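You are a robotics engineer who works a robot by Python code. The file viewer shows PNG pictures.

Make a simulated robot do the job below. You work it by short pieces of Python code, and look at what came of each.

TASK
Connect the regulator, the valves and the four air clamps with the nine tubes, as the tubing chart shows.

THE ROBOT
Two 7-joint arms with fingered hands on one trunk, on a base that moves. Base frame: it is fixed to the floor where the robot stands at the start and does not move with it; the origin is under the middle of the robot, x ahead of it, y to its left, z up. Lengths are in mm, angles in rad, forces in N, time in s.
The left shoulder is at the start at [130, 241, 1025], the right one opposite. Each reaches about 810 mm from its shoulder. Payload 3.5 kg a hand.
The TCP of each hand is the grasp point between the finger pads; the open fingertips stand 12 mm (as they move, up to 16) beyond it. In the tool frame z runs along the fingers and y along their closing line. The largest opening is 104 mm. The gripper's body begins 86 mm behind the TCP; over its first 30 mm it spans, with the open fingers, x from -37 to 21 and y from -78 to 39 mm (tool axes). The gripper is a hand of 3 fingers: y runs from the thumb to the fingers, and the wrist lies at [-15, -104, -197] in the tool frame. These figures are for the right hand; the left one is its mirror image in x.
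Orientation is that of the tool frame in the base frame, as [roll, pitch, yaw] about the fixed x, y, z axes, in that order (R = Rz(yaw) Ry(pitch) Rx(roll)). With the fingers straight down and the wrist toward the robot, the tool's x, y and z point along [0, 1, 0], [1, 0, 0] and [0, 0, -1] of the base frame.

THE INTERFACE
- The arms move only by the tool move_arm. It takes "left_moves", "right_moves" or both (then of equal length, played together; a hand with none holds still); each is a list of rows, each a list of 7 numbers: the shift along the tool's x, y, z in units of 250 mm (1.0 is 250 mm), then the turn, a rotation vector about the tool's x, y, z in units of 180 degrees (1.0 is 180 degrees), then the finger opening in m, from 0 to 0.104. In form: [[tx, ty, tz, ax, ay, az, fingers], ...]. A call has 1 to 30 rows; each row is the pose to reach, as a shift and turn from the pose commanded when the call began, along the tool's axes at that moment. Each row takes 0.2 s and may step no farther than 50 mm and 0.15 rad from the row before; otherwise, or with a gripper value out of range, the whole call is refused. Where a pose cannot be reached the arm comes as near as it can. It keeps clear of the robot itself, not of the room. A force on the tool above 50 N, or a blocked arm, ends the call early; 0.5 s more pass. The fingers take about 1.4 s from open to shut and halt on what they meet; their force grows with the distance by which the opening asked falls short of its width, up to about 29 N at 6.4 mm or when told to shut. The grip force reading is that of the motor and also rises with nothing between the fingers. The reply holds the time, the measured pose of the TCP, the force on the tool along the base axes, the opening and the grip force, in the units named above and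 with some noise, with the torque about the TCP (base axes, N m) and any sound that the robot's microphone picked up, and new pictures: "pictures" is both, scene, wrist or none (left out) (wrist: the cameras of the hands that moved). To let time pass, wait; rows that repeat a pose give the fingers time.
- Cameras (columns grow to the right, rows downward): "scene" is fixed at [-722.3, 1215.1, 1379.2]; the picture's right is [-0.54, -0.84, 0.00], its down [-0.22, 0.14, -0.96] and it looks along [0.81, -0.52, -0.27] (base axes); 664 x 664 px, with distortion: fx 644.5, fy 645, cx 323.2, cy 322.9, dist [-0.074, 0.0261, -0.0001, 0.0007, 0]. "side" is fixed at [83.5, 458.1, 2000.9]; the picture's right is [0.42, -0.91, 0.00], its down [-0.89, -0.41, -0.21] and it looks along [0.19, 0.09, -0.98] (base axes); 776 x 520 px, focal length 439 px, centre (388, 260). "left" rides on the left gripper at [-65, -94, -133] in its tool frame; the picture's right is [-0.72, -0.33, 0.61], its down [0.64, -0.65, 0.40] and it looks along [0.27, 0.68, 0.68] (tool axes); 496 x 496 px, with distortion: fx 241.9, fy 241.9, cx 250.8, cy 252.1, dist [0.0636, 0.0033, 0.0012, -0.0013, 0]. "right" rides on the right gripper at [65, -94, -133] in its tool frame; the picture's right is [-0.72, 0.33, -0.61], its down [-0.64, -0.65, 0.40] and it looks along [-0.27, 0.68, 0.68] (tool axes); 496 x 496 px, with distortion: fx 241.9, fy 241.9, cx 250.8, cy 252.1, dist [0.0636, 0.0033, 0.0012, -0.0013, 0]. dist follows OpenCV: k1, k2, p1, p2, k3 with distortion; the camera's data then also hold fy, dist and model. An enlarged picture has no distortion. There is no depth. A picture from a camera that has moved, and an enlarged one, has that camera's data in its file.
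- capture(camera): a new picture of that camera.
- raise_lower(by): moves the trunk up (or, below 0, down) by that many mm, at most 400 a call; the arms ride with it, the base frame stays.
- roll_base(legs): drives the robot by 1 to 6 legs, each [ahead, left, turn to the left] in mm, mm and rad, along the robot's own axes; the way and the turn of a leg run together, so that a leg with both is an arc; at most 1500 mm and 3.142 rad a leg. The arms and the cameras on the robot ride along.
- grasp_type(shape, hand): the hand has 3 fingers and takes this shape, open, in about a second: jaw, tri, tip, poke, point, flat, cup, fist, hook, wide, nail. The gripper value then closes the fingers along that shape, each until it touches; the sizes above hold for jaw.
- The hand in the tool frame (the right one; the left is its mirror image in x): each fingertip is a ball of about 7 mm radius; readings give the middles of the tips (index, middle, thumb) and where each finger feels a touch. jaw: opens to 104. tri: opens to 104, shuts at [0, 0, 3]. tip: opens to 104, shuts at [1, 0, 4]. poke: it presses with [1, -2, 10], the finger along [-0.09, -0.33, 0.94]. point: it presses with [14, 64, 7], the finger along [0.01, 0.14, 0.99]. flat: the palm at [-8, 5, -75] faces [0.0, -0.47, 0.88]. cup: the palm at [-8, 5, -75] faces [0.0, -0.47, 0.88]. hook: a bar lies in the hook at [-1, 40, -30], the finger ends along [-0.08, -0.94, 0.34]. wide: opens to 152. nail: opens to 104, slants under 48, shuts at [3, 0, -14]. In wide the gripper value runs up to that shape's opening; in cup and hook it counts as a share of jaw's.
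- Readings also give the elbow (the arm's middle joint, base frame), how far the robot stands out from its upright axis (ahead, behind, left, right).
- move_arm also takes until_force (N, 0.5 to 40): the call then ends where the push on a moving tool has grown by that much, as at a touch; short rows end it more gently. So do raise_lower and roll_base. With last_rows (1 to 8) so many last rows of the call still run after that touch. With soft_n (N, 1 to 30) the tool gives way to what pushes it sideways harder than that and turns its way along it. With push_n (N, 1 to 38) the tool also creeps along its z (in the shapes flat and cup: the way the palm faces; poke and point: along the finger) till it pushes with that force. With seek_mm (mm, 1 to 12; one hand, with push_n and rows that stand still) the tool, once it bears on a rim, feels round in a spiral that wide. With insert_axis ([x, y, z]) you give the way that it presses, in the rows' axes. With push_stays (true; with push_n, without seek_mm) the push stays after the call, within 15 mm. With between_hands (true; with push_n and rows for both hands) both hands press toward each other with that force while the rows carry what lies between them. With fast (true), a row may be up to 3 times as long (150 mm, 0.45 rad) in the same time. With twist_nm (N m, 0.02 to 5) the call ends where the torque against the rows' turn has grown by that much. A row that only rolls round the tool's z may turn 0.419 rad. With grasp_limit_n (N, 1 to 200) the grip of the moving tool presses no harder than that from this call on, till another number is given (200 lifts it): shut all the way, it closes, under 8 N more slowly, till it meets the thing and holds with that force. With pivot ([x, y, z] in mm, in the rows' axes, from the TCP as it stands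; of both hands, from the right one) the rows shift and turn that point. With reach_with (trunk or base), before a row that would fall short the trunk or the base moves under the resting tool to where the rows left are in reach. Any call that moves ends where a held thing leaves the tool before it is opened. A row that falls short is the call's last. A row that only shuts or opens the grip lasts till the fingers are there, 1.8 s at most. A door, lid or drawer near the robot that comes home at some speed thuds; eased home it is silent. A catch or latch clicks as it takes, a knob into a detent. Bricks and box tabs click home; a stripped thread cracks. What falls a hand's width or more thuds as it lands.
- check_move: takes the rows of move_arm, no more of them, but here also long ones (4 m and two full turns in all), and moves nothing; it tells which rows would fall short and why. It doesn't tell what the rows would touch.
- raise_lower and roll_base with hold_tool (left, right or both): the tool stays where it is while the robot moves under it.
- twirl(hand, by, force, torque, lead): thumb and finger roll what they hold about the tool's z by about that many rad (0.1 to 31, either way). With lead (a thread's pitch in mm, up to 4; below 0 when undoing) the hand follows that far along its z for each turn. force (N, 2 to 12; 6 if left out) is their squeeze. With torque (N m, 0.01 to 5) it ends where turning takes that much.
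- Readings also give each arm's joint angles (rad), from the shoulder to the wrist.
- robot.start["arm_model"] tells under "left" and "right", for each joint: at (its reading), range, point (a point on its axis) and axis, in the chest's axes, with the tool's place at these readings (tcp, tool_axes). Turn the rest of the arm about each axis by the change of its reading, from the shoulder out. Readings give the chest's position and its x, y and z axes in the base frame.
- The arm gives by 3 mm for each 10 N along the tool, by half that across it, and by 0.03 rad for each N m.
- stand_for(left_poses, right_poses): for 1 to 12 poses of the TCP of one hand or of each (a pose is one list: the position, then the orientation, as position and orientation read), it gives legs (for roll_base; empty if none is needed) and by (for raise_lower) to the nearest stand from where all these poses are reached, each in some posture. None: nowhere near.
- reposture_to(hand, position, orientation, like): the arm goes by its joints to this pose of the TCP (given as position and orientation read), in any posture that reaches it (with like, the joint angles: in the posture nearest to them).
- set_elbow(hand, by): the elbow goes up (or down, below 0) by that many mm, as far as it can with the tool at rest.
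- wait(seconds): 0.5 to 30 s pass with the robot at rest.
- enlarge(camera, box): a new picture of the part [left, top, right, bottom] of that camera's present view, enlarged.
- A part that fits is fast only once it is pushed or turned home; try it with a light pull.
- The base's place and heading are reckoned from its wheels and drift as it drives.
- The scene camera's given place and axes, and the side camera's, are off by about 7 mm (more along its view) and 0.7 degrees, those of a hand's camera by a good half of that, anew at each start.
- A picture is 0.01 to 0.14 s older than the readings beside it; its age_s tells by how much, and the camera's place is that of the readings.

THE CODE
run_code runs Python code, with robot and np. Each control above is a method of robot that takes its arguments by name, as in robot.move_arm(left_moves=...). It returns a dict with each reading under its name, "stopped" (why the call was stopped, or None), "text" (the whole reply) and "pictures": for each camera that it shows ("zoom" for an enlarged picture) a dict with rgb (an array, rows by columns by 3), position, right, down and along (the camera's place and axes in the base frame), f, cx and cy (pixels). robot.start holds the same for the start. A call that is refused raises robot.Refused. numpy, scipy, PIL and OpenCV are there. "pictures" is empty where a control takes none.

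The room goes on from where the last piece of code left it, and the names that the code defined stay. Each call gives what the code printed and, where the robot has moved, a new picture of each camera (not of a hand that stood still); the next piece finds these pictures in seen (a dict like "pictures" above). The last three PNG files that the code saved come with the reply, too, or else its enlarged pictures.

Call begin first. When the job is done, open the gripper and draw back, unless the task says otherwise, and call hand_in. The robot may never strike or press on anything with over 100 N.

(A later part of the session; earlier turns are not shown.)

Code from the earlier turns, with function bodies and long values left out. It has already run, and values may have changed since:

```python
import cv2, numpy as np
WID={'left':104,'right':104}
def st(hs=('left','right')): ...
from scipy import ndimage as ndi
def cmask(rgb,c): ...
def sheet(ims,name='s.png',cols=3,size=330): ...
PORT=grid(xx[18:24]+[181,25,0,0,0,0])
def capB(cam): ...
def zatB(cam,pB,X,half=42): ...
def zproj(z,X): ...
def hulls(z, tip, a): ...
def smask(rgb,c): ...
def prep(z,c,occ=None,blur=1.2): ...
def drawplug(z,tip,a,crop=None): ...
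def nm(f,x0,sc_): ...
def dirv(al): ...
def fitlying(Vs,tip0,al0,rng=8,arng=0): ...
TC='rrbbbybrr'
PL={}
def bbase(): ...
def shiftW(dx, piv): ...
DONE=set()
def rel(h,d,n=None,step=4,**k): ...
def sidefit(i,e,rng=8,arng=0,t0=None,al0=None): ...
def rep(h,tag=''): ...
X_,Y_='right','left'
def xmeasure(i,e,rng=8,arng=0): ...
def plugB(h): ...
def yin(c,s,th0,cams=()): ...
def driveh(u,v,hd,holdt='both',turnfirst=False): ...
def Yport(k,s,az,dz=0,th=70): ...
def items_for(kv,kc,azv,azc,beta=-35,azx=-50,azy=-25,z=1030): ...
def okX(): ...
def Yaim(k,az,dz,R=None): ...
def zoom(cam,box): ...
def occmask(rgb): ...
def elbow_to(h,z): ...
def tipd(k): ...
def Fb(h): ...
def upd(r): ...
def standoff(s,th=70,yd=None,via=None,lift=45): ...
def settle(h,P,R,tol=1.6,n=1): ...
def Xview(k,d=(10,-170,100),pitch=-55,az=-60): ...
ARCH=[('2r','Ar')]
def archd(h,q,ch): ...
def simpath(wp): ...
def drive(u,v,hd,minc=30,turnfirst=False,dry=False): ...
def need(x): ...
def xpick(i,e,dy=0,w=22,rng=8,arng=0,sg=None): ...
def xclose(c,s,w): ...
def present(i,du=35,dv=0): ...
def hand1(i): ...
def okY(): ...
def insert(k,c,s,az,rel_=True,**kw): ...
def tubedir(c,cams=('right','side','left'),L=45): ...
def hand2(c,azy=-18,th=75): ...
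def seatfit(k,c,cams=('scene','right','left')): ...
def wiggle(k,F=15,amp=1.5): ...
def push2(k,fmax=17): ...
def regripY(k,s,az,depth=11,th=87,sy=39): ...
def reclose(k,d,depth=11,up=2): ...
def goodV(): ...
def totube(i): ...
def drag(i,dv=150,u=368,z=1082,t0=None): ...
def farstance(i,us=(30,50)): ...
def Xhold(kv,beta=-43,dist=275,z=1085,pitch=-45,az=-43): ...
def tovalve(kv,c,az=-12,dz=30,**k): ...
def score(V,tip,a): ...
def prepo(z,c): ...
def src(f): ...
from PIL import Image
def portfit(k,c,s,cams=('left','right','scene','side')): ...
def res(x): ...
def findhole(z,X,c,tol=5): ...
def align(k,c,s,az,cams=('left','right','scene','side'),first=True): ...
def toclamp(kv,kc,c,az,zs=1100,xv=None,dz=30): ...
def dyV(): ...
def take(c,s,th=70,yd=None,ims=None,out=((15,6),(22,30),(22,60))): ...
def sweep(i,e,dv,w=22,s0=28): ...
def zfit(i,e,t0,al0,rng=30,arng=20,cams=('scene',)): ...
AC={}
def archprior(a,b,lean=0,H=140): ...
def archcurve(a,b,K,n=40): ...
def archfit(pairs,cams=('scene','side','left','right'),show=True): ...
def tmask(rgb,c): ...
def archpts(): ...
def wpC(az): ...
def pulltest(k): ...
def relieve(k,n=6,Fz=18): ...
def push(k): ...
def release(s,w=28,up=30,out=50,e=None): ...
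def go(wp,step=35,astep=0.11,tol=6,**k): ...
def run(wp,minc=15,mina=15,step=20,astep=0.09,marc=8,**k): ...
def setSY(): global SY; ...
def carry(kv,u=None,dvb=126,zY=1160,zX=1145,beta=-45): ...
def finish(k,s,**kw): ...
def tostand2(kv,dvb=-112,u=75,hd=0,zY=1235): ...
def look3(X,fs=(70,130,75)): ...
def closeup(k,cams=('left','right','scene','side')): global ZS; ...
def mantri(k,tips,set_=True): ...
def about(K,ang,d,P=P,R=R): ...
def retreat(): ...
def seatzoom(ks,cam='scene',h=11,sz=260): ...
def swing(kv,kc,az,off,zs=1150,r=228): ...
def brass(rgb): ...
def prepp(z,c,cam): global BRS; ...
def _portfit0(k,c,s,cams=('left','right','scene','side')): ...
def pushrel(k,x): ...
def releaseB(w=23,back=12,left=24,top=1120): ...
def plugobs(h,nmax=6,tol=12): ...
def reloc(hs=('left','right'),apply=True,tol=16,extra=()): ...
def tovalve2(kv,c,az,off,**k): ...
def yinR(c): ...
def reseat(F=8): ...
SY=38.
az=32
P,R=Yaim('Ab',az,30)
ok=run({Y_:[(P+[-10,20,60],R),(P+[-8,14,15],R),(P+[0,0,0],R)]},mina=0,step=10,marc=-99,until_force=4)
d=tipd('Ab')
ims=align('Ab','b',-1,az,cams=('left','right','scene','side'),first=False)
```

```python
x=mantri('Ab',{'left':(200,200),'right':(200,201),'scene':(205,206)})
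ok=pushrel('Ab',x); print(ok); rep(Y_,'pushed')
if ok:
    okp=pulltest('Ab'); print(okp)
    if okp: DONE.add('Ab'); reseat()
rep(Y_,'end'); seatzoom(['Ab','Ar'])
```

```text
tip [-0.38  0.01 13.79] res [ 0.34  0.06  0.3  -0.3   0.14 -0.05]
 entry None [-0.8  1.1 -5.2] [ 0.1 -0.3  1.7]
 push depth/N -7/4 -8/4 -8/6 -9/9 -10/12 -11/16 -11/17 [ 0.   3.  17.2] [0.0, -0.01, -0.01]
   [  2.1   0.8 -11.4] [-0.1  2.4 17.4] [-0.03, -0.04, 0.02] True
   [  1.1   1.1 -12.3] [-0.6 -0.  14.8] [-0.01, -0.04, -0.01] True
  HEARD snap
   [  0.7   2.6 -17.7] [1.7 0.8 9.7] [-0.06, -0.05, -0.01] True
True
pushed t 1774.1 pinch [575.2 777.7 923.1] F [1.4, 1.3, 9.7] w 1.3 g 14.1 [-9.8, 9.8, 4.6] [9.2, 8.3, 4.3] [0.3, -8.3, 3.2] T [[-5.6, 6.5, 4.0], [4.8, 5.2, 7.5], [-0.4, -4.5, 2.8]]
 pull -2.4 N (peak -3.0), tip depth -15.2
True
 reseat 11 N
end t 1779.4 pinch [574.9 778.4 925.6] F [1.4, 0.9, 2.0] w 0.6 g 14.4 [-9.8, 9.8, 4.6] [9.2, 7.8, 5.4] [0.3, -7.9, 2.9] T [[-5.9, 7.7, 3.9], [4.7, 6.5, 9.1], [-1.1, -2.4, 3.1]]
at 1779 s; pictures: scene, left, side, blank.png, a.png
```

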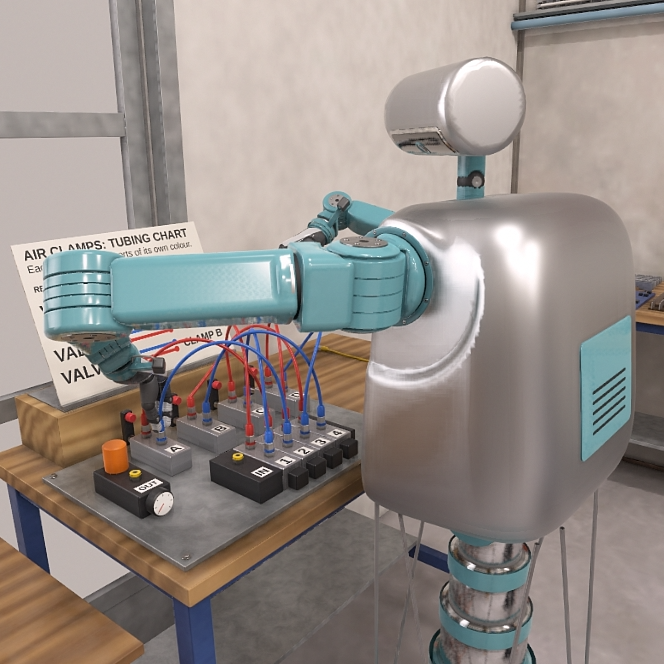

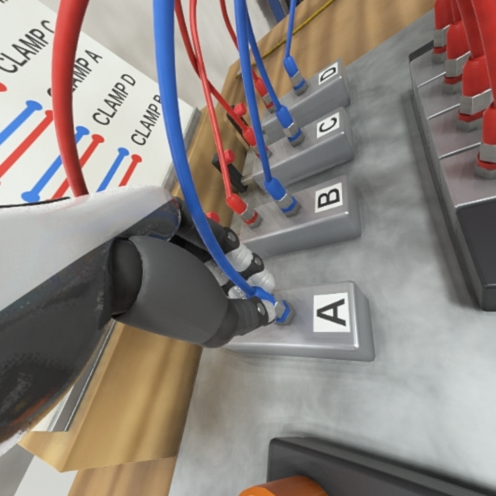

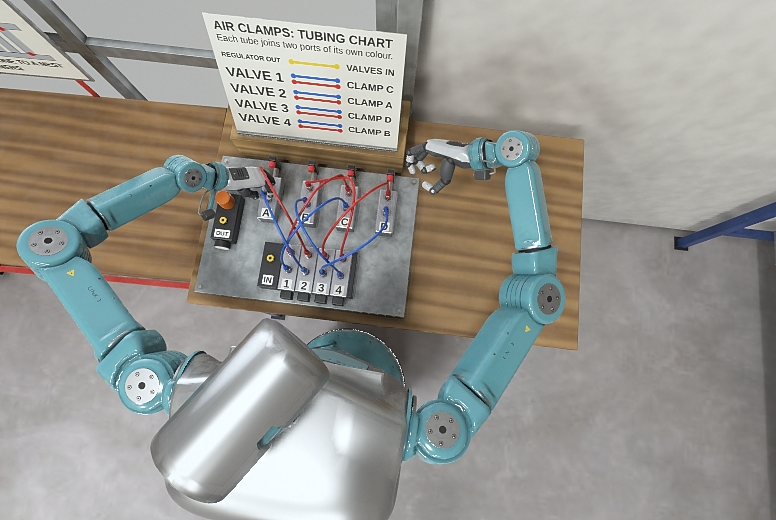

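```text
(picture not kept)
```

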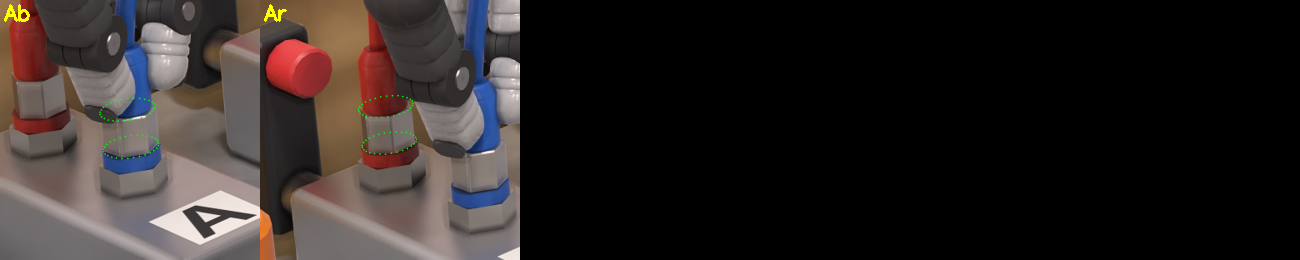

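```python
ok=releaseB(w=23,back=10,left=28); print(ok); st()
if ok: ARCH.append(('2b','Ab'))
print(DONE,ARCH); seatzoom(['Ab','Ar','2b','2r','1b','1r'])
```

```text
out [[-0.4, -0.2, -0.8], [-1.3, 0.4, 0.5], [-0.9, -0.3, -0.5], [0.9, -1.2, 0.2], [-0.8, 0.1, 0.4]]
True
left [ 571.   806.5 1121. ] F [-0.8, -0.2, 0.4] w 22.4 g 0.1 q [ 2.15  1.1  -1.95  1.65  2.17 -1.02 -0.53] m0.61 c197
right [ 579.9  396.9 1114.6] F [-1.0, -0.3, -0.1] w 25.8 g 0.0 q [ 1.42  0.58 -0.99  1.07  2.06 -1.46 -0.13] m0.55 c167
{'Bb', '3r', 'Br', 'Cb', 'Cr', '2b', '3b', '2r', '4r', 'Ab', 'Ar', '4b', 'Dr', '1r', 'Db', '1b'} [('2r', 'Ar'), ('4r', 'Br'), ('3r', 'Dr'), ('1r', 'Cr'), ('1b', 'Cb'), ('4b', 'Bb'), ('3b', 'Db'), ('2b', 'Ab')]
at 1792 s; pictures: scene, left, side, blank.png, a.png
```

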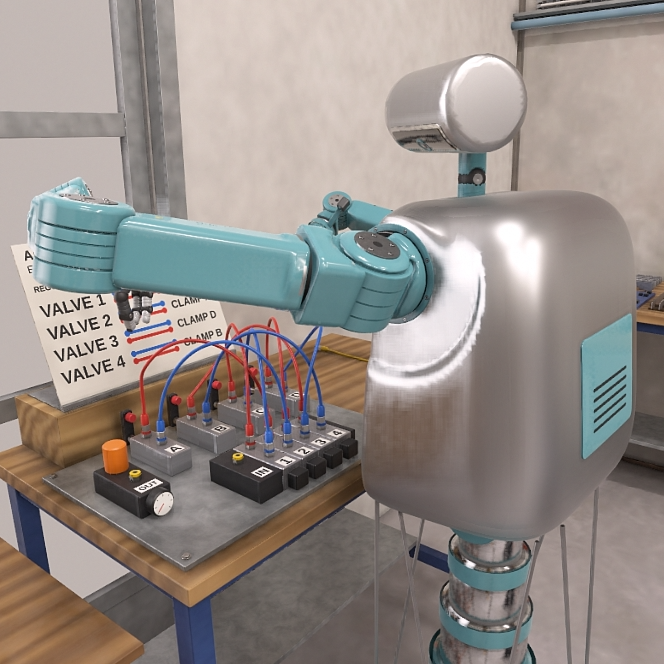

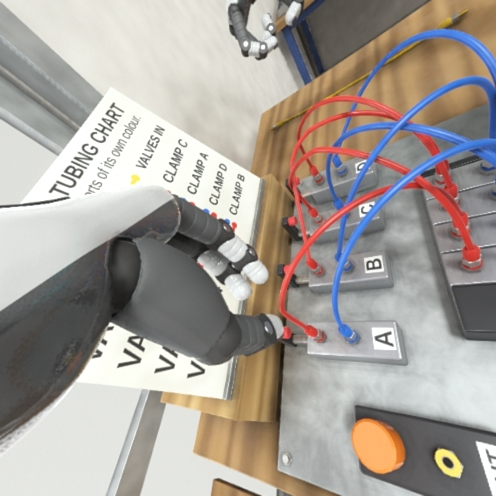

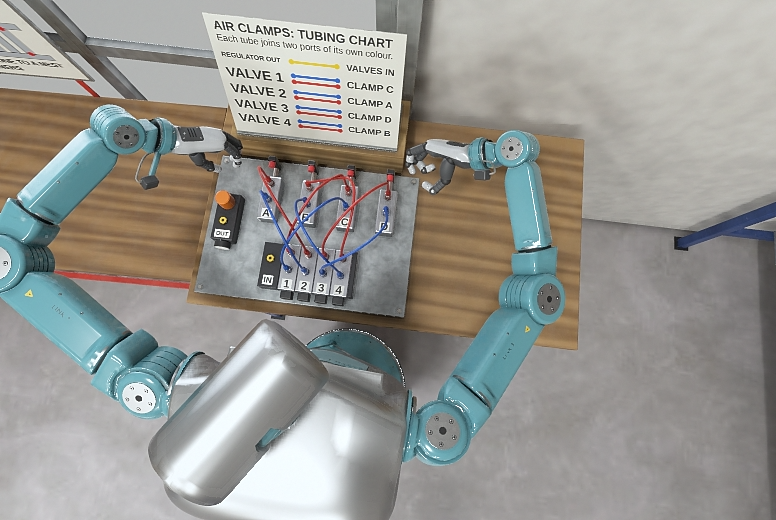

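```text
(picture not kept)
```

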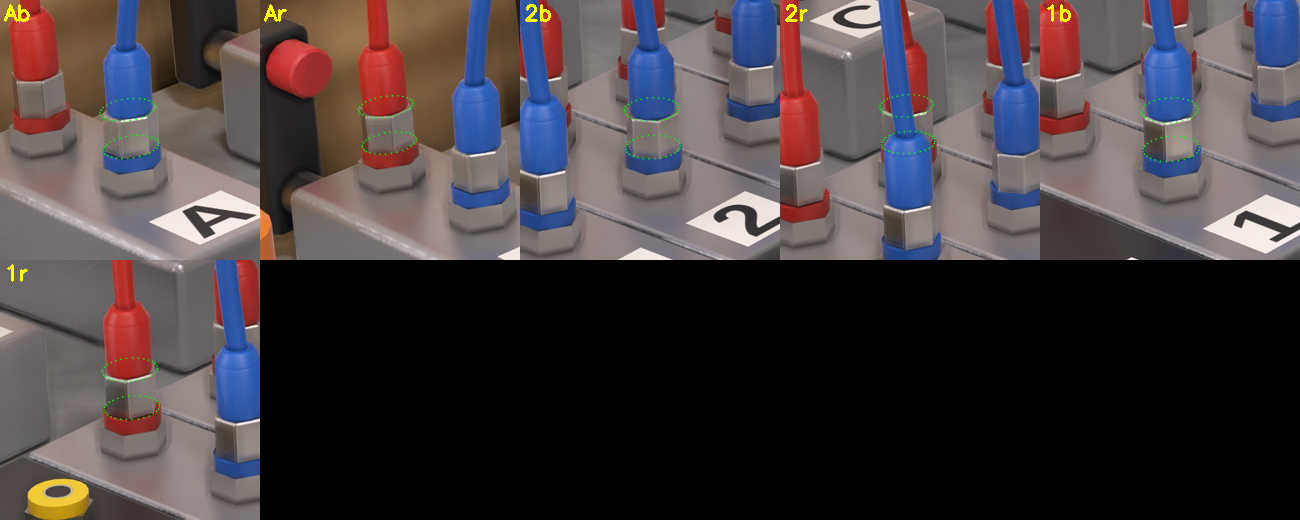

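```python
Zs=[zatB(c,capB(c),np.array([535,881,915.]),r) for c,r in (('left',110),('scene',70),('side',60))]
def om(rgb):
    hsv=cv2.cvtColor(cv2.GaussianBlur(np.ascontiguousarray(rgb),(0,0),0.8),cv2.COLOR_RGB2HSV); H,Sa,V=[hsv[...,i].astype(int) for i in range(3)]
    return (H>=6)&(H<17)&(Sa>150)&(V>90)
th=np.linspace(0,2*np.pi,48,endpoint=False)
def cyl(x): return np.vstack([np.c_[x[0]+x[2]*np.cos(th),x[1]+x[2]*np.sin(th),0*th+z] for z in (x[3],x[4])])
Ms=[]
for z in Zs:
    b=findhole(z,PORT['OUT'],'y'); print(b and b[2].round(1))
    if b: z['cx']+=b[0][0]; z['cy']+=b[0][1]
    m=om(z['rgb']); lab,n=ndi.label(m); k=lab[tuple(np.round(zproj(z,np.array([550,882,925.])).ravel()[::-1]).astype(int))]; Ms.append(ndi.binary_fill_holes(lab==k))
def f(x):
    s=0
    for z,m in zip(Zs,Ms):
        im=np.zeros(m.shape,np.uint8); cv2.fillConvexPoly(im,cv2.convexHull(np.round(zproj(z,cyl(x))*16).astype(np.int32)),1,cv2.LINE_8,4); s+=(im.astype(bool)^m).sum()/m.sum()
    return s
x,s=nm(f,[550,882,20,935,895],[3,3,2,3,3]); x,s=nm(f,x,[1,1,1,1,1]); print(x.round(1),s); KN=x
out=[]
for z in Zs:
    im=z['rgb'].copy()
    for q in zproj(z,cyl(x)): cv2.circle(im,tuple(np.round(q).astype(int)),1,(0,255,0),-1)
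    out.append(cv2.resize(im,(int(im.shape[1]*450/im.shape[0]),450)))
Image.fromarray(np.hstack(out)).save('a.png')
```

```text
[-3.3 -2.1]
[ 0. -0.]
[-0.1 -0.1]
[551.5 880.8  18.6 933.7 896.1] -1.057397193673923
at 1792 s; pictures: blank.png, a.png
```

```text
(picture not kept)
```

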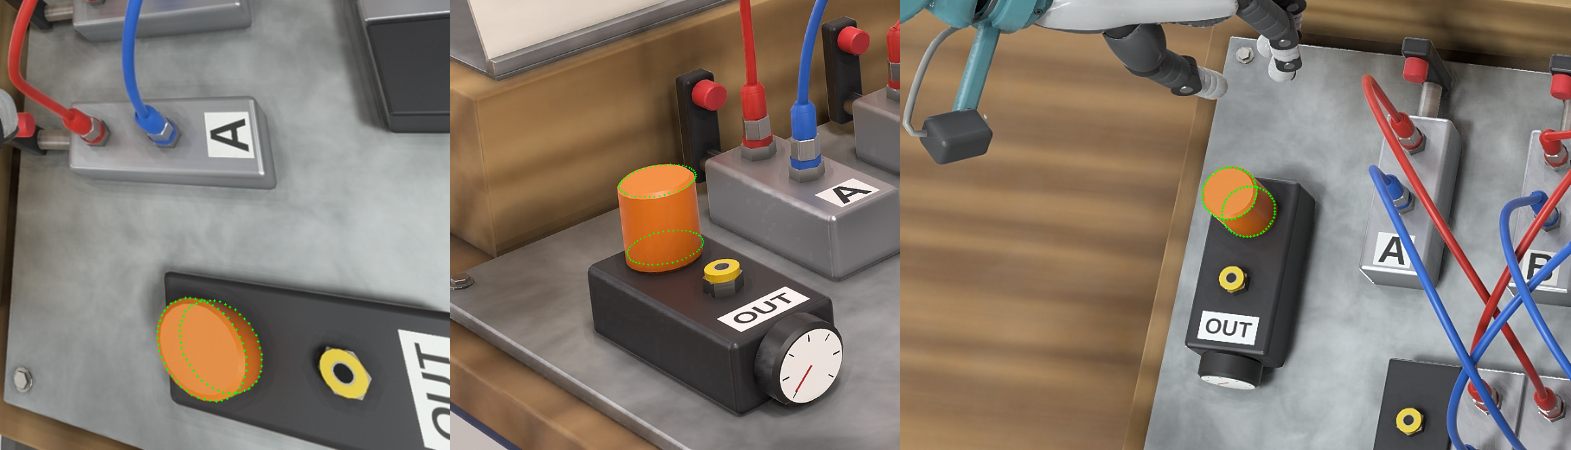

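```python
AC['2b','Ab']=archprior('2b','Ab')
WID[Y_]=28; retreat(); st(); print(TC[5]); totube(5); st()
```

```text
sim l m0.68 c206 ch195 e0 arch 258/97; r m0.51 c169 ch144 e0 arch 294/135; arms 363
  sim l m0.43 c248 ch160 e0 arch 270/124; r m0.45 c191 ch150 e0 arch 324/156; arms 316
 elbow left [ 352.  965. 1332.]
left [ 539.8  730.2 1188.6] F [0.1, 0.8, 0.6] w 26.1 g 0.0 q [ 2.13  0.74 -1.81  1.34  2.48 -1.49 -1.06] m0.38 c248
right [ 482.4  329.2 1123. ] F [0.2, -0.4, 0.7] w 25.8 g 0.0 q [ 1.41  0.89 -0.9   1.73  1.94 -1.59 -0.75] m0.42 c257
y
 drive c248 a132 base [  0.5 189.3 -19.5] None
reloc: few ports 0
left [ 513.9  215.3 1189.5] F [-0.3, -0.3, -0.2] w 26.1 g 0.0 q [ 2.13  0.74 -1.8   1.34  2.48 -1.49 -1.06] m0.38 c252
right [ 345.2 -151.4 1122.6] F [-0.8, 1.1, 0.4] w 25.8 g 0.0 q [ 1.41  0.89 -0.9   1.73  1.94 -1.59 -0.75] m0.42 c309
at 1800 s; pictures: scene, right, left, side, blank.png
```

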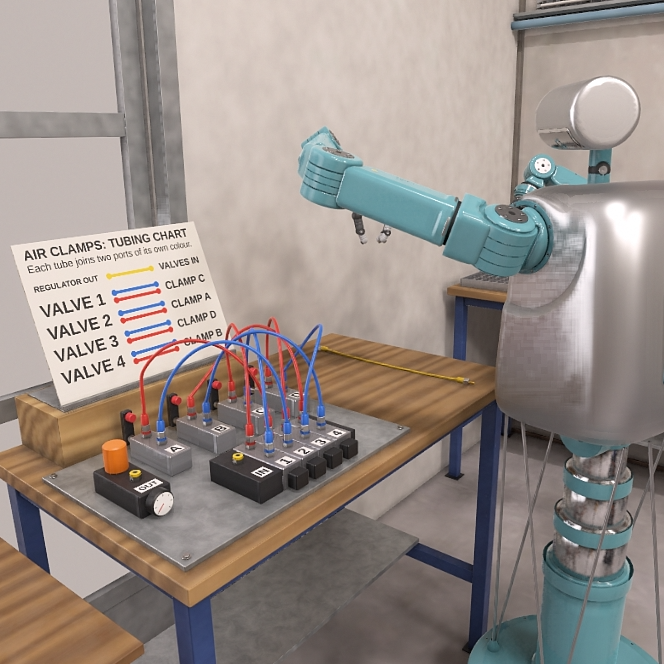

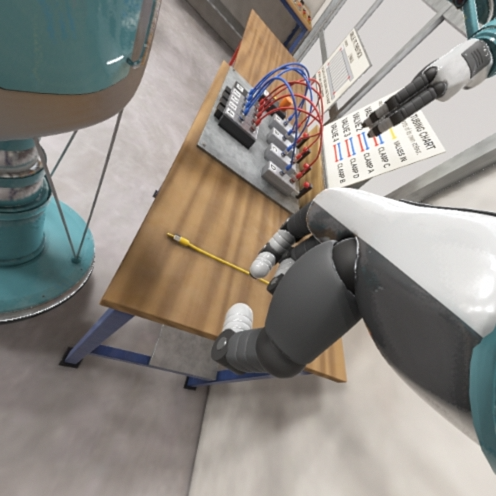

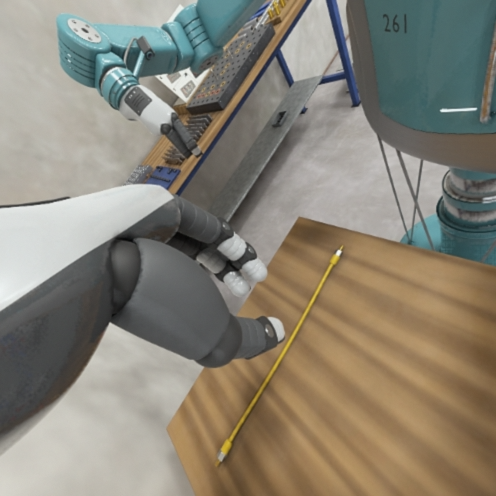

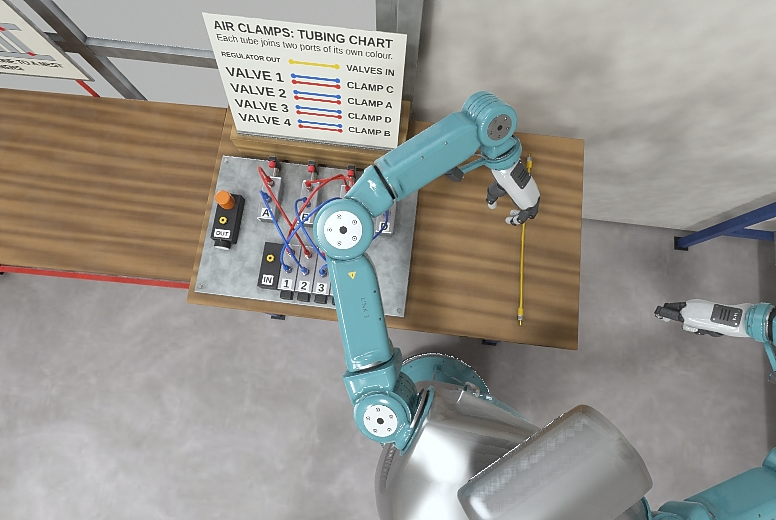

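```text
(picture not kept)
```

```python
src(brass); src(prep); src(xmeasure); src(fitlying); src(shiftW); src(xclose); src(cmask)
ims=[]
for cam,e in (('left','n'),('left','f'),('right','n')):
    t,a=PL[5,e]; z=zatB(cam,capB(cam),t-20*dirv(a),40); im=drawplug(z,t,dirv(a),50); m=np.dstack([brass(z['rgb']),smask(z['rgb'],'y'),0*brass(z['rgb'])]).astype(np.uint8)*255
    ims+= [im,m]
sheet(ims)
```

```text
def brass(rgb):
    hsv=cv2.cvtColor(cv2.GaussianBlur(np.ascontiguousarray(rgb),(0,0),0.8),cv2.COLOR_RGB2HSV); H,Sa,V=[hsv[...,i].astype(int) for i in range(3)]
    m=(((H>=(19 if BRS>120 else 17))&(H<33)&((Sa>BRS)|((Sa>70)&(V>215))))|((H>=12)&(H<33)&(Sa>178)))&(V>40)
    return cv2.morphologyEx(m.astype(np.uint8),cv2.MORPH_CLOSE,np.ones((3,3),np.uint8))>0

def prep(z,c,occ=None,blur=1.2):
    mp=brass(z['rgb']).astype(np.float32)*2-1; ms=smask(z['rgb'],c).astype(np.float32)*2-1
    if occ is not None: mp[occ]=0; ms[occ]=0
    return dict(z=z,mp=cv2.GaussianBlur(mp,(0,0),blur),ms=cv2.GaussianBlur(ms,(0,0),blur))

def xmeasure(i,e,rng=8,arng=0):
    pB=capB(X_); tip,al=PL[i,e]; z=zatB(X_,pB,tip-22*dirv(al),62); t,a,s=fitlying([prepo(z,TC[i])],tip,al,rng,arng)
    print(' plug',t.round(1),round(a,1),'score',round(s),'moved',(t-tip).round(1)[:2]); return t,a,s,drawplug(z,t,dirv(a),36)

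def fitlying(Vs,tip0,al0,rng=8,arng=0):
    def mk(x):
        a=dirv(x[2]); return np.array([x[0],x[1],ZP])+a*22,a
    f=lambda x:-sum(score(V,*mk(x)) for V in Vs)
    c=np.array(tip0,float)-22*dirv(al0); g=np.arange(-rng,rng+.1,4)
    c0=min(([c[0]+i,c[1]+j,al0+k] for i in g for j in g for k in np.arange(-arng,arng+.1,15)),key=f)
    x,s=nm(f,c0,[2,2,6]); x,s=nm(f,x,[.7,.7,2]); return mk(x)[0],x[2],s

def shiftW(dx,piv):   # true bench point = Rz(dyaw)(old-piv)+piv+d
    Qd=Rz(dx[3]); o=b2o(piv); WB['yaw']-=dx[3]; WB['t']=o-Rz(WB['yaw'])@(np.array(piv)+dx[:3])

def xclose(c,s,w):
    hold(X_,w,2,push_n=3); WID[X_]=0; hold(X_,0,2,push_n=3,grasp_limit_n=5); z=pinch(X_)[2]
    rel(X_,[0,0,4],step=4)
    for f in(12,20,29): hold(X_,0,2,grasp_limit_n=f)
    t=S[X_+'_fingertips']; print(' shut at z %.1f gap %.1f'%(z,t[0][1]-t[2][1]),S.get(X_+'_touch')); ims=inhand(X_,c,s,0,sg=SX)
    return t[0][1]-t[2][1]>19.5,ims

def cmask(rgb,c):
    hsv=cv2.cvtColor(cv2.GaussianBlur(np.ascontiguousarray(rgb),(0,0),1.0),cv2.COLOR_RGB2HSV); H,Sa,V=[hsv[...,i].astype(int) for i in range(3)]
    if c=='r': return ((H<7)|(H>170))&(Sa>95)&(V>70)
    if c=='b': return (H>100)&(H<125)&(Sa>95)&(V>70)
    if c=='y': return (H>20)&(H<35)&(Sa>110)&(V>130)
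at 1800 s; pictures: blank.png, s.png
```

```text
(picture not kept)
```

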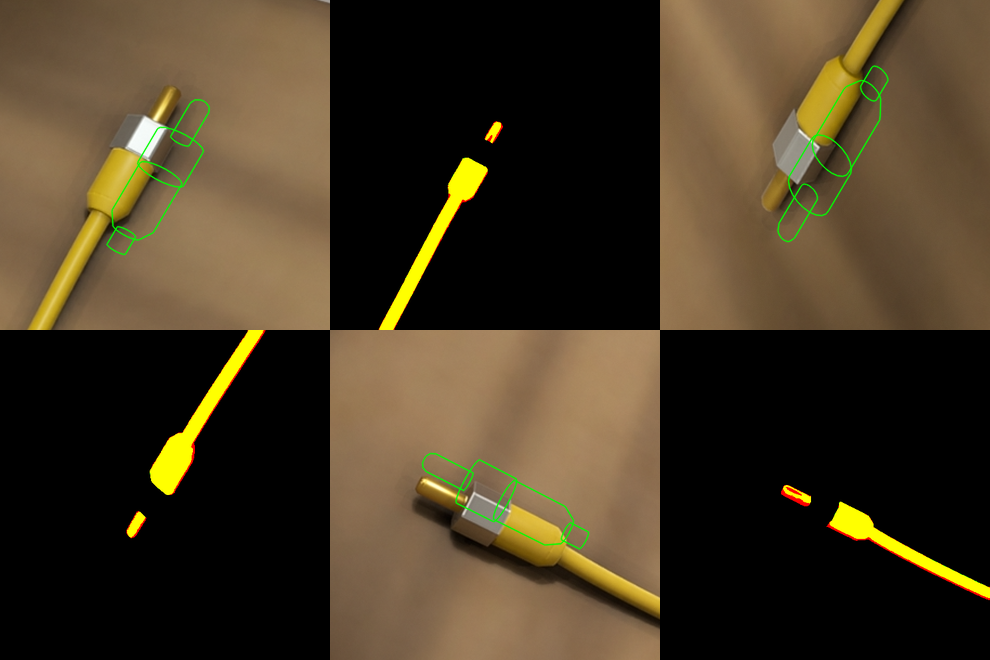

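```python
def prep(z,c,occ=None,blur=1.2):
    mp=brass(z['rgb']).astype(np.float32)*2-1; ms=smask(z['rgb'],c).astype(np.float32)*2-1
    if occ is not None: mp[occ]=0; ms[occ]=0
    V=dict(z=z,mp=cv2.GaussianBlur(mp,(0,0),blur),ms=cv2.GaussianBlur(ms,(0,0),blur))
    if c=='y': V['mn']=-np.maximum(V['ms'],0)
    return V
def score(V,tip,a):
    z=V['z']; L=hulls(z,tip,a); al=np.vstack([h for _,h in L]); H,W=V['mp'].shape
    x0,y0=np.clip(np.floor(al.min(0))-1,0,[W-2,H-2]).astype(int); x1,y1=np.clip(np.ceil(al.max(0))+2,[x0+1,y0+1],[W,H]).astype(int)
    k=3; im=np.zeros(((y1-y0)*k,(x1-x0)*k,3),np.uint8)
    for n,h in L:
        cv2.fillConvexPoly(im,np.round(((h-[x0,y0]+0.5)*k-0.5)*16).astype(np.int32),{'pin':(255,0,0),'nut':(0,0,255)}.get(n,(0,255,0)),cv2.LINE_8,4)
    im=cv2.resize(im,(x1-x0,y1-y0),interpolation=cv2.INTER_AREA)/255.
    sc_=z['f']/((tip-20*a-z['position'])@z['along'])
    s=V.get('wp',2)*(im[...,0]*V['mp'][y0:y1,x0:x1]).sum()+(im[...,1]*V['ms'][y0:y1,x0:x1]).sum()
    if 'mn' in V: s+=(im[...,2]*V['mn'][y0:y1,x0:x1]).sum()
    return s/sc_**2
ims=[]; ob={}
for cam,e in (('left','n'),('left','f'),('right','n'),('side','n')):
    t0,a0=PL[5,e]; z=zatB(cam,capB(cam),t0-20*dirv(a0),40); t,a,s=fitlying([prepo(z,'y')],t0,a0,16,0); ob[cam,e]=t; print(cam,e,(t-t0).round(1),round(a,1),round(s)); ims.append(drawplug(z,t,dirv(a),50))
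sheet(ims)
```

```text
left n [ -1.4 -10.5   0. ] 180.7 497
left f [-0.6 -9.7  0. ] -0.0 531
right n [ 1.1 -8.6  0. ] 181.1 531
side n [-0.1 -0.8  0. ] 180.9 554
at 1800 s; pictures: blank.png, s.png
```

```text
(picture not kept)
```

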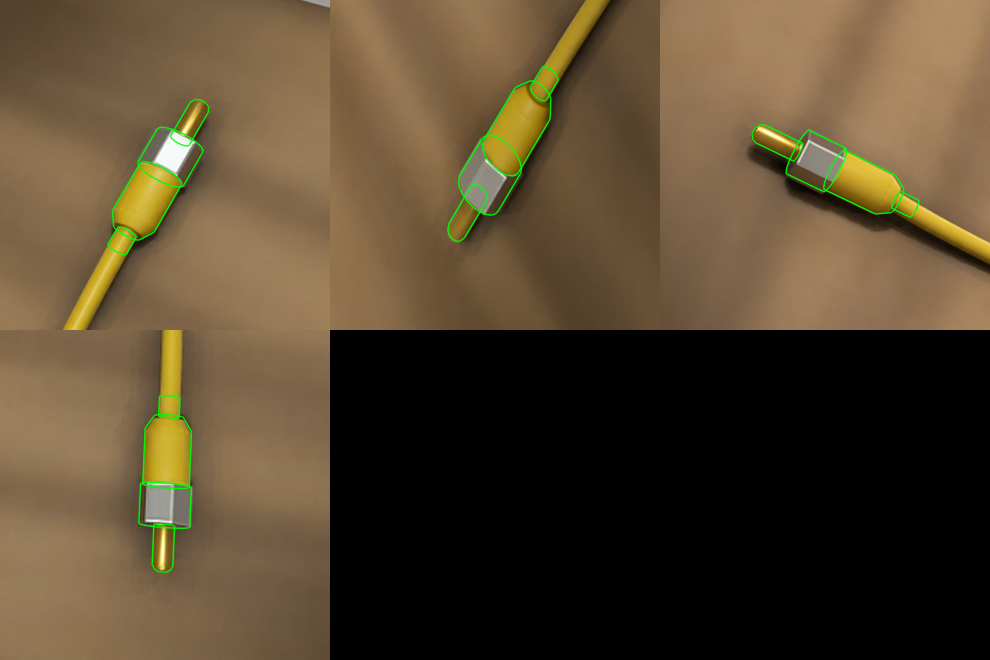

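```python
shiftW(np.array([0.3,8.9,0,0]),np.array([400,80,846.])); print(np.round(bbase(),1))
ok,ims=xpick(5,'n',sg=19,rng=12,arng=6); print(ok); sheet(ims); st()
```

```text
[  0.8 198.2 -19.5]
  sim r m0.48 c53 ch102 e0 arch 468/379; arms 219
 plug [327.4  77.8 846.2] 181.3 score 568 moved [0.8 0.3]
 touch [345.5  80.5 848.1] [[6.0, 14.0, -6.4], None, None]
 shut at z 847.7 gap 22.0 [[3.8, 5.5, -14.2], None, [2.7, -8.3, -13.7]]
 inhand right s 18.3 out 2.9 y -0.0 th -4.2 be 0.6 score [273]
True
left [ 514.4  224.5 1189.4] F [0.0, 0.3, -0.3] w 26.1 g 0.0 q [ 2.13  0.74 -1.8   1.34  2.48 -1.49 -1.06] m0.38 c252
right [349.1  80.7 835. ] F [0.5, -0.6, 0.4] w 7.2 g 29.2 q [ 0.98  0.39 -1.31  1.61  1.43 -1.12 -0.91] m0.79 c17
at 1812 s; pictures: scene, right, side, blank.png, s.png
```

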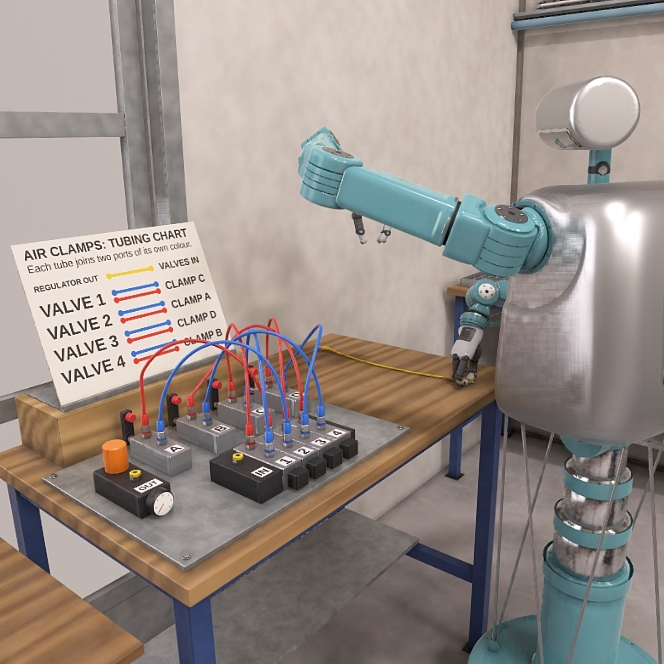

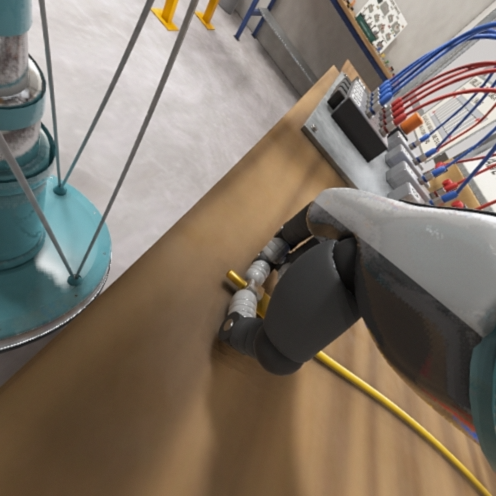

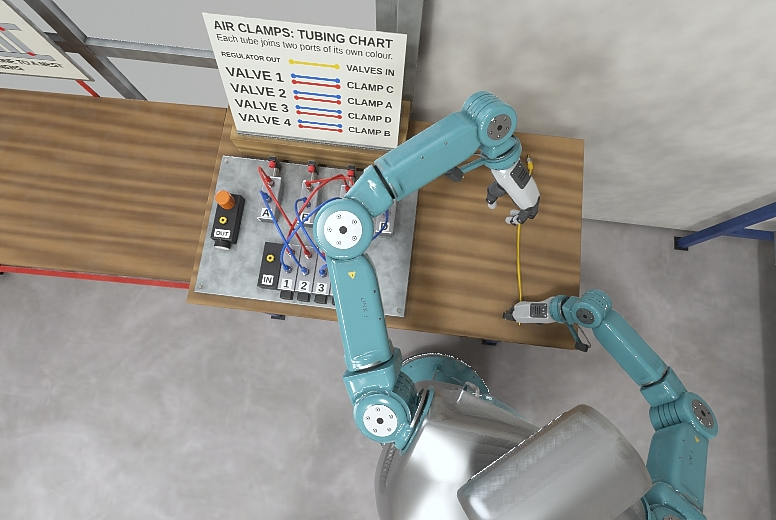

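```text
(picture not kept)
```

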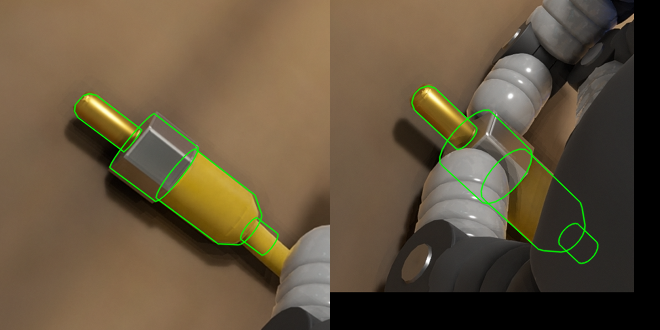

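```python
ims=present(5,42); sheet(ims); st(); print(plugB(X_))
```

```text
inhand right s 17.8 out 2.6 y 0.2 th -4.9 be -0.1 score [307]
left [ 514.4  224.5 1189.4] F [-0.1, 0.0, 0.2] w 26.1 g 0.1 q [ 2.13  0.74 -1.8   1.34  2.48 -1.49 -1.06] m0.38 c252
right [400.7  81.1 951.3] F [0.2, -0.5, -0.9] w 6.9 g 29.3 q [ 0.95  0.58 -1.22  2.12  0.85 -0.85 -0.79] m0.40 c124
(array([376.29,  80.68, 947.78]), array([-0.8 , -0.02, -0.6 ]))
at 1815 s; pictures: scene, right, side, blank.png, s.png
```

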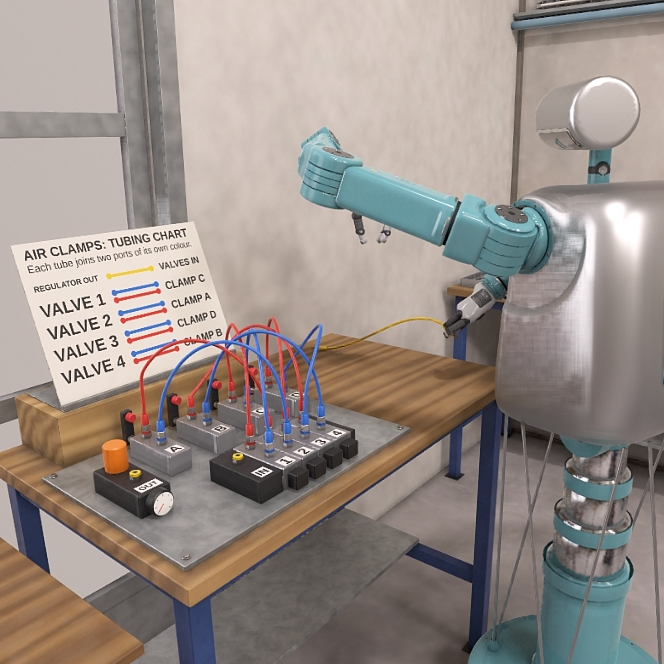

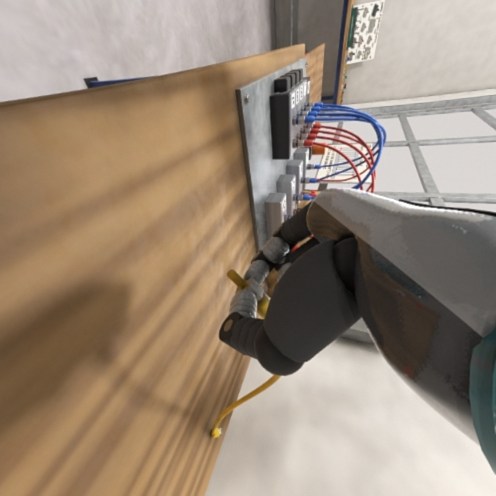

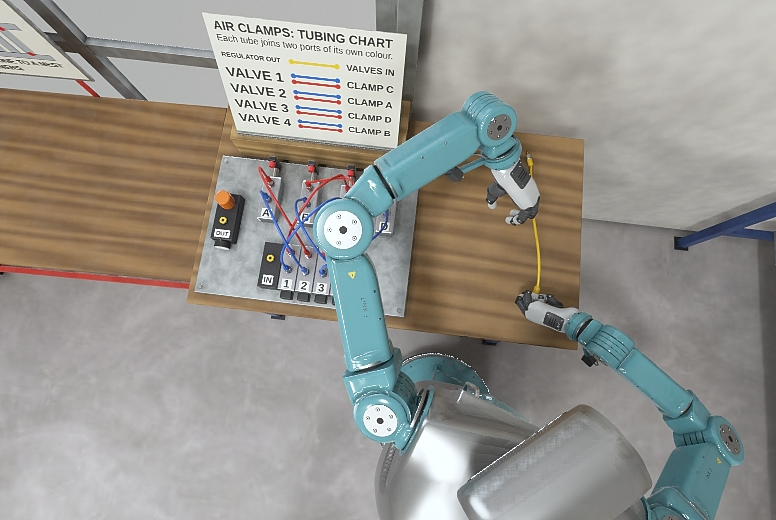

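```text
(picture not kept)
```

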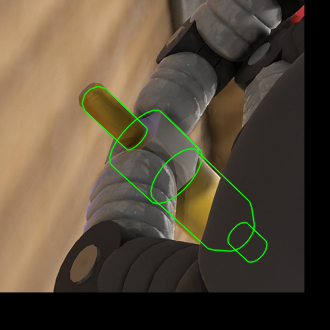

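```python
setSY(); print(SY); ok,ims=hand1(5); print(ok, dyV(), goodV())
if ok: ims+=yin('y',1,74)
sheet(ims); st()
```

```text
37.3
  sim l m0.39 c207 ch137 e0 arch 106/289; arms 85
 stereo shift [-0.3 -1.8  0.8] turn 4.2 a [-0.76  0.03 -0.65] score [285, 214]
 approach None [-1.6 -2.9 -0.2] None
shut t 1824.4 pinch [404.6  76.5 971.4] F [0.8, 1.3, -0.9] w 3.2 g 8.1 [-9.4, 9.0, 4.0] [8.2, 10.1, 4.8] [-1.7, -10.7, 3.0] T [[-6.6, 4.7, 4.6], [5.1, 5.6, 4.0], [0.2, -6.2, 4.8]]
off t 1828.0 pinch [404.2  76.4 971.3] F [0.4, 0.6, 0.3] w 3.6 g 10.1 [-9.4, 9.0, 4.0] [9.2, 9.0, 5.2] [-1.7, -10.7, 3.0] T [[-6.9, 5.0, 4.6], [5.8, 6.3, 3.1], [0.8, -6.6, 3.9]]
True 0.0 True
 inhand left s 39.2 out -0.2 y 0.3 th 67.5 be 0.6 score [192]
left [406.3  77.4 974.9] F [0.4, 0.6, 0.3] w 3.6 g 10.1 q [ 1.65  0.52 -1.84  1.53  2.31 -0.85 -0.41] m0.56 c150
right [353.1  80.2 970.6] F [0.0, 0.3, -0.6] w 26.3 g 0.0 q [ 0.91  0.66 -1.2   2.33  0.77 -0.94 -0.67] m0.19 c144
at 1828 s; pictures: scene, right, left, side, blank.png, s.png
```

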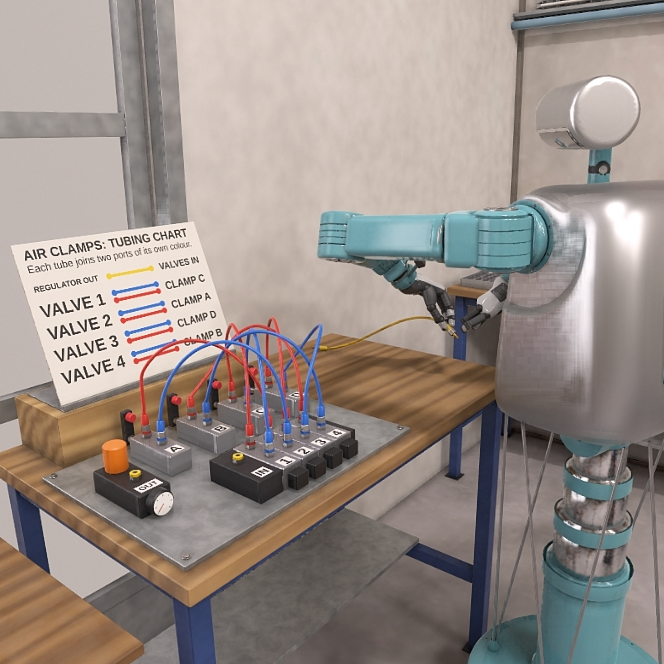

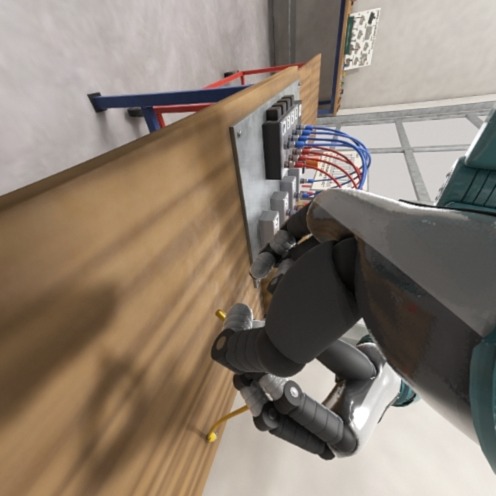

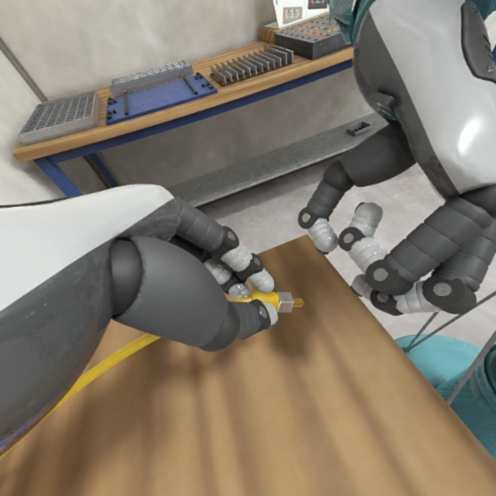

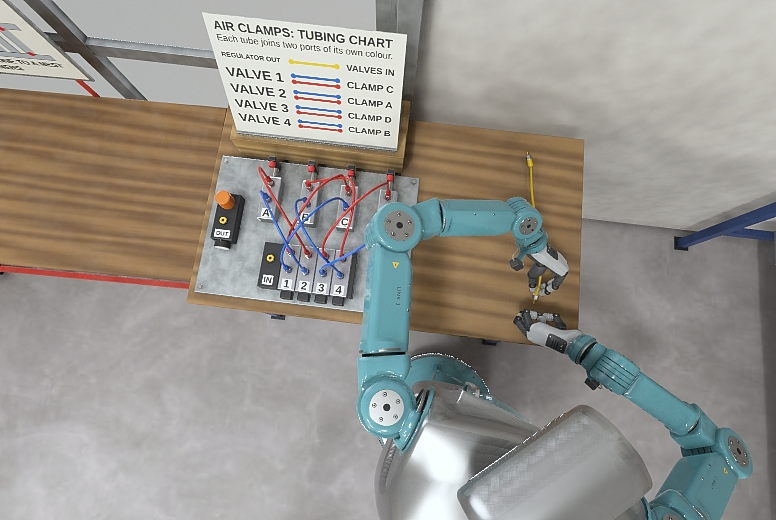

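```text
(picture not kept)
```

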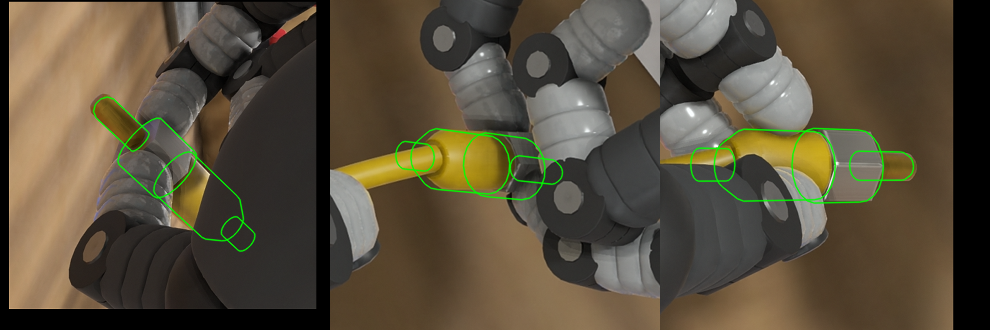

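```python
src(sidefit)
r=drag(5,dv=135,u=360,z=1092); print(PL[5,'f']); rep(Y_,'dragged'); print(dyV()); st()
try: sheet([r] if isinstance(r,np.ndarray) else r)
except Exception as e: print(type(r),e)
```

```text
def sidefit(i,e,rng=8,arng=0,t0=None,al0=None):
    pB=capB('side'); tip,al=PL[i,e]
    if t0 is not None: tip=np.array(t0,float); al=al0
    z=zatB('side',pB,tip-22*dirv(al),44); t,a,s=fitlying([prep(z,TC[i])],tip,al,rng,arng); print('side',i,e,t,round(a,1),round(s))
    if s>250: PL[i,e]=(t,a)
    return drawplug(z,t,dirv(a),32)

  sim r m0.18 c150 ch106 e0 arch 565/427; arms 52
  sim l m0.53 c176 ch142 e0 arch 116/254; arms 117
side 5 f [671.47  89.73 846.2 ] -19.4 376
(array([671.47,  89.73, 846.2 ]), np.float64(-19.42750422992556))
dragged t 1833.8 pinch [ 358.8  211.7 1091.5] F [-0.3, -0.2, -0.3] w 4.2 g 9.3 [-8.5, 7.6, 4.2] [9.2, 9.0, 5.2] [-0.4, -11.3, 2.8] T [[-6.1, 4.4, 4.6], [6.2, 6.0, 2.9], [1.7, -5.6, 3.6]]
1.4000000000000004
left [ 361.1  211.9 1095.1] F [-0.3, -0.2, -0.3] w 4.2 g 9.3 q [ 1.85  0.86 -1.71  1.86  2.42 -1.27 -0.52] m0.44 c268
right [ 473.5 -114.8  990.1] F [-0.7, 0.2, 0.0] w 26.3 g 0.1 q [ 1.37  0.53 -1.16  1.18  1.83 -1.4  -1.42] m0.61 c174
at 1834 s; pictures: scene, right, left, side, blank.png, s.png
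```

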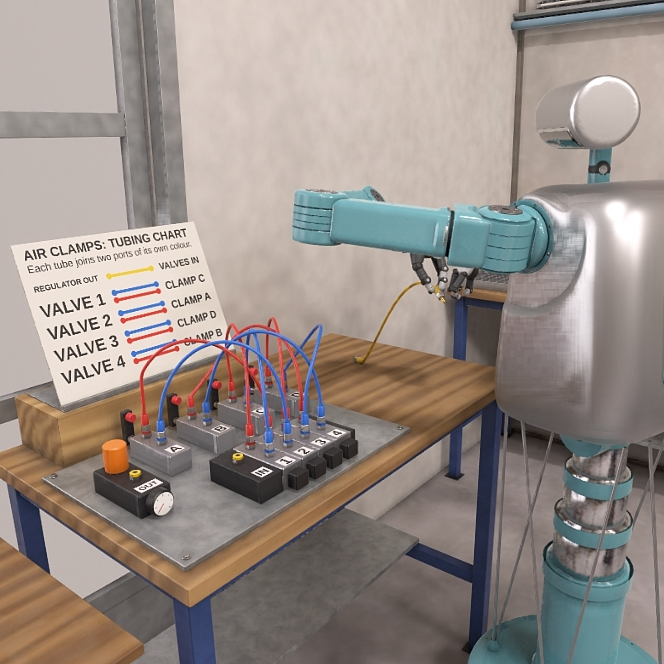

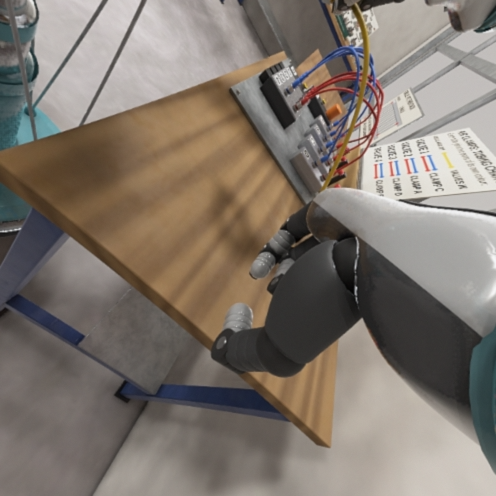

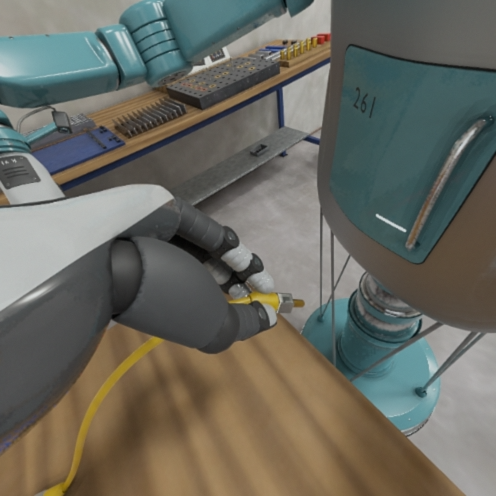

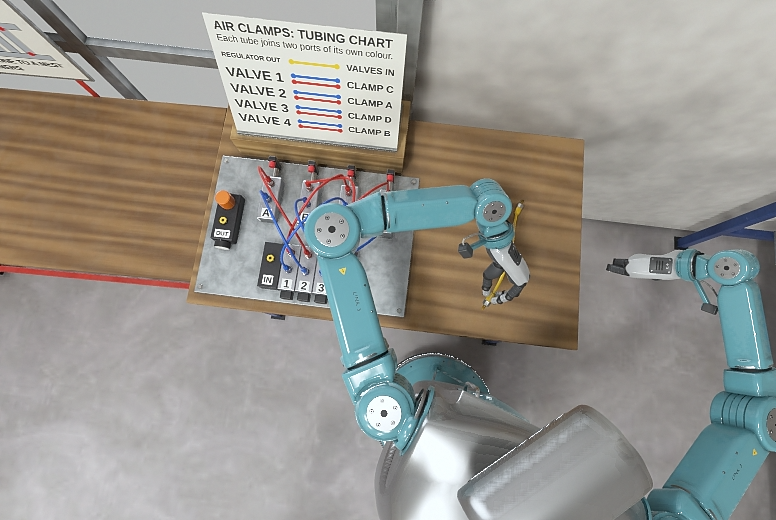

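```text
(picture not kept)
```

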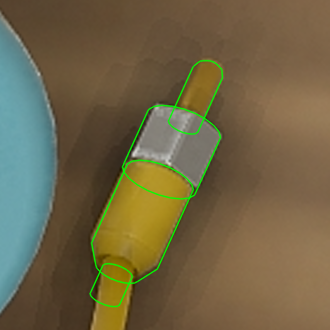

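```python
u,v,hd,z=farstance(5); print(u,v,hd,z)
need(driveh(u,v,hd)); reloc(); need(okY()); st(); rep(Y_,'after drive')
r=sidefit(5,'f',12,15); sheet([r])
```

```text
54 (50, np.float64(209.73086999798824), 5, 1237.0) [m0.90 c103 d125] [m0.75 c143 d121] [m0.58 c277 d223] [m0.54 c258 d99]
    [ 1.15  0.5  -1.27  0.96  1.69 -0.89 -0.94] [ 1.25  0.43 -1.22  0.78  1.73 -1.01 -1.03] [ 0.98  1.55 -1.02  1.94  2.08 -1.05 -1.35] [ 1.61  0.23 -1.39  1.59  2.23 -1.47 -0.42]
50 209.73086999798824 5 1237.0
base [ 49.9 210.3   3.9] None
reloc: few ports 0
left [ 362.9  208.3 1094.6] F [0.2, 0.6, 0.3] w 3.0 g 9.6 q [ 1.81  0.23 -1.67  1.54  2.47 -1.33 -0.62] m0.39 c269
right [ 471.6 -119.6  991.5] F [-0.3, -0.2, 0.1] w 26.3 g 0.0 q [ 1.01  1.5  -1.03  1.89  2.06 -1.08 -1.33] m0.63 c175
after drive t 1839.5 pinch [ 360.6  208.1 1091. ] F [0.2, 0.6, 0.3] w 3.0 g 9.6 [-9.1, 8.5, 4.3] [11.2, 9.4, 5.7] [-0.2, -10.0, 2.8] T [[-5.3, 5.7, 4.9], [7.2, 6.2, 3.0], [1.1, -4.7, 3.9]]
side 5 f [668.66  90.74 846.2 ] -19.3 366
at 1839 s; pictures: scene, right, side, blank.png, s.png
```

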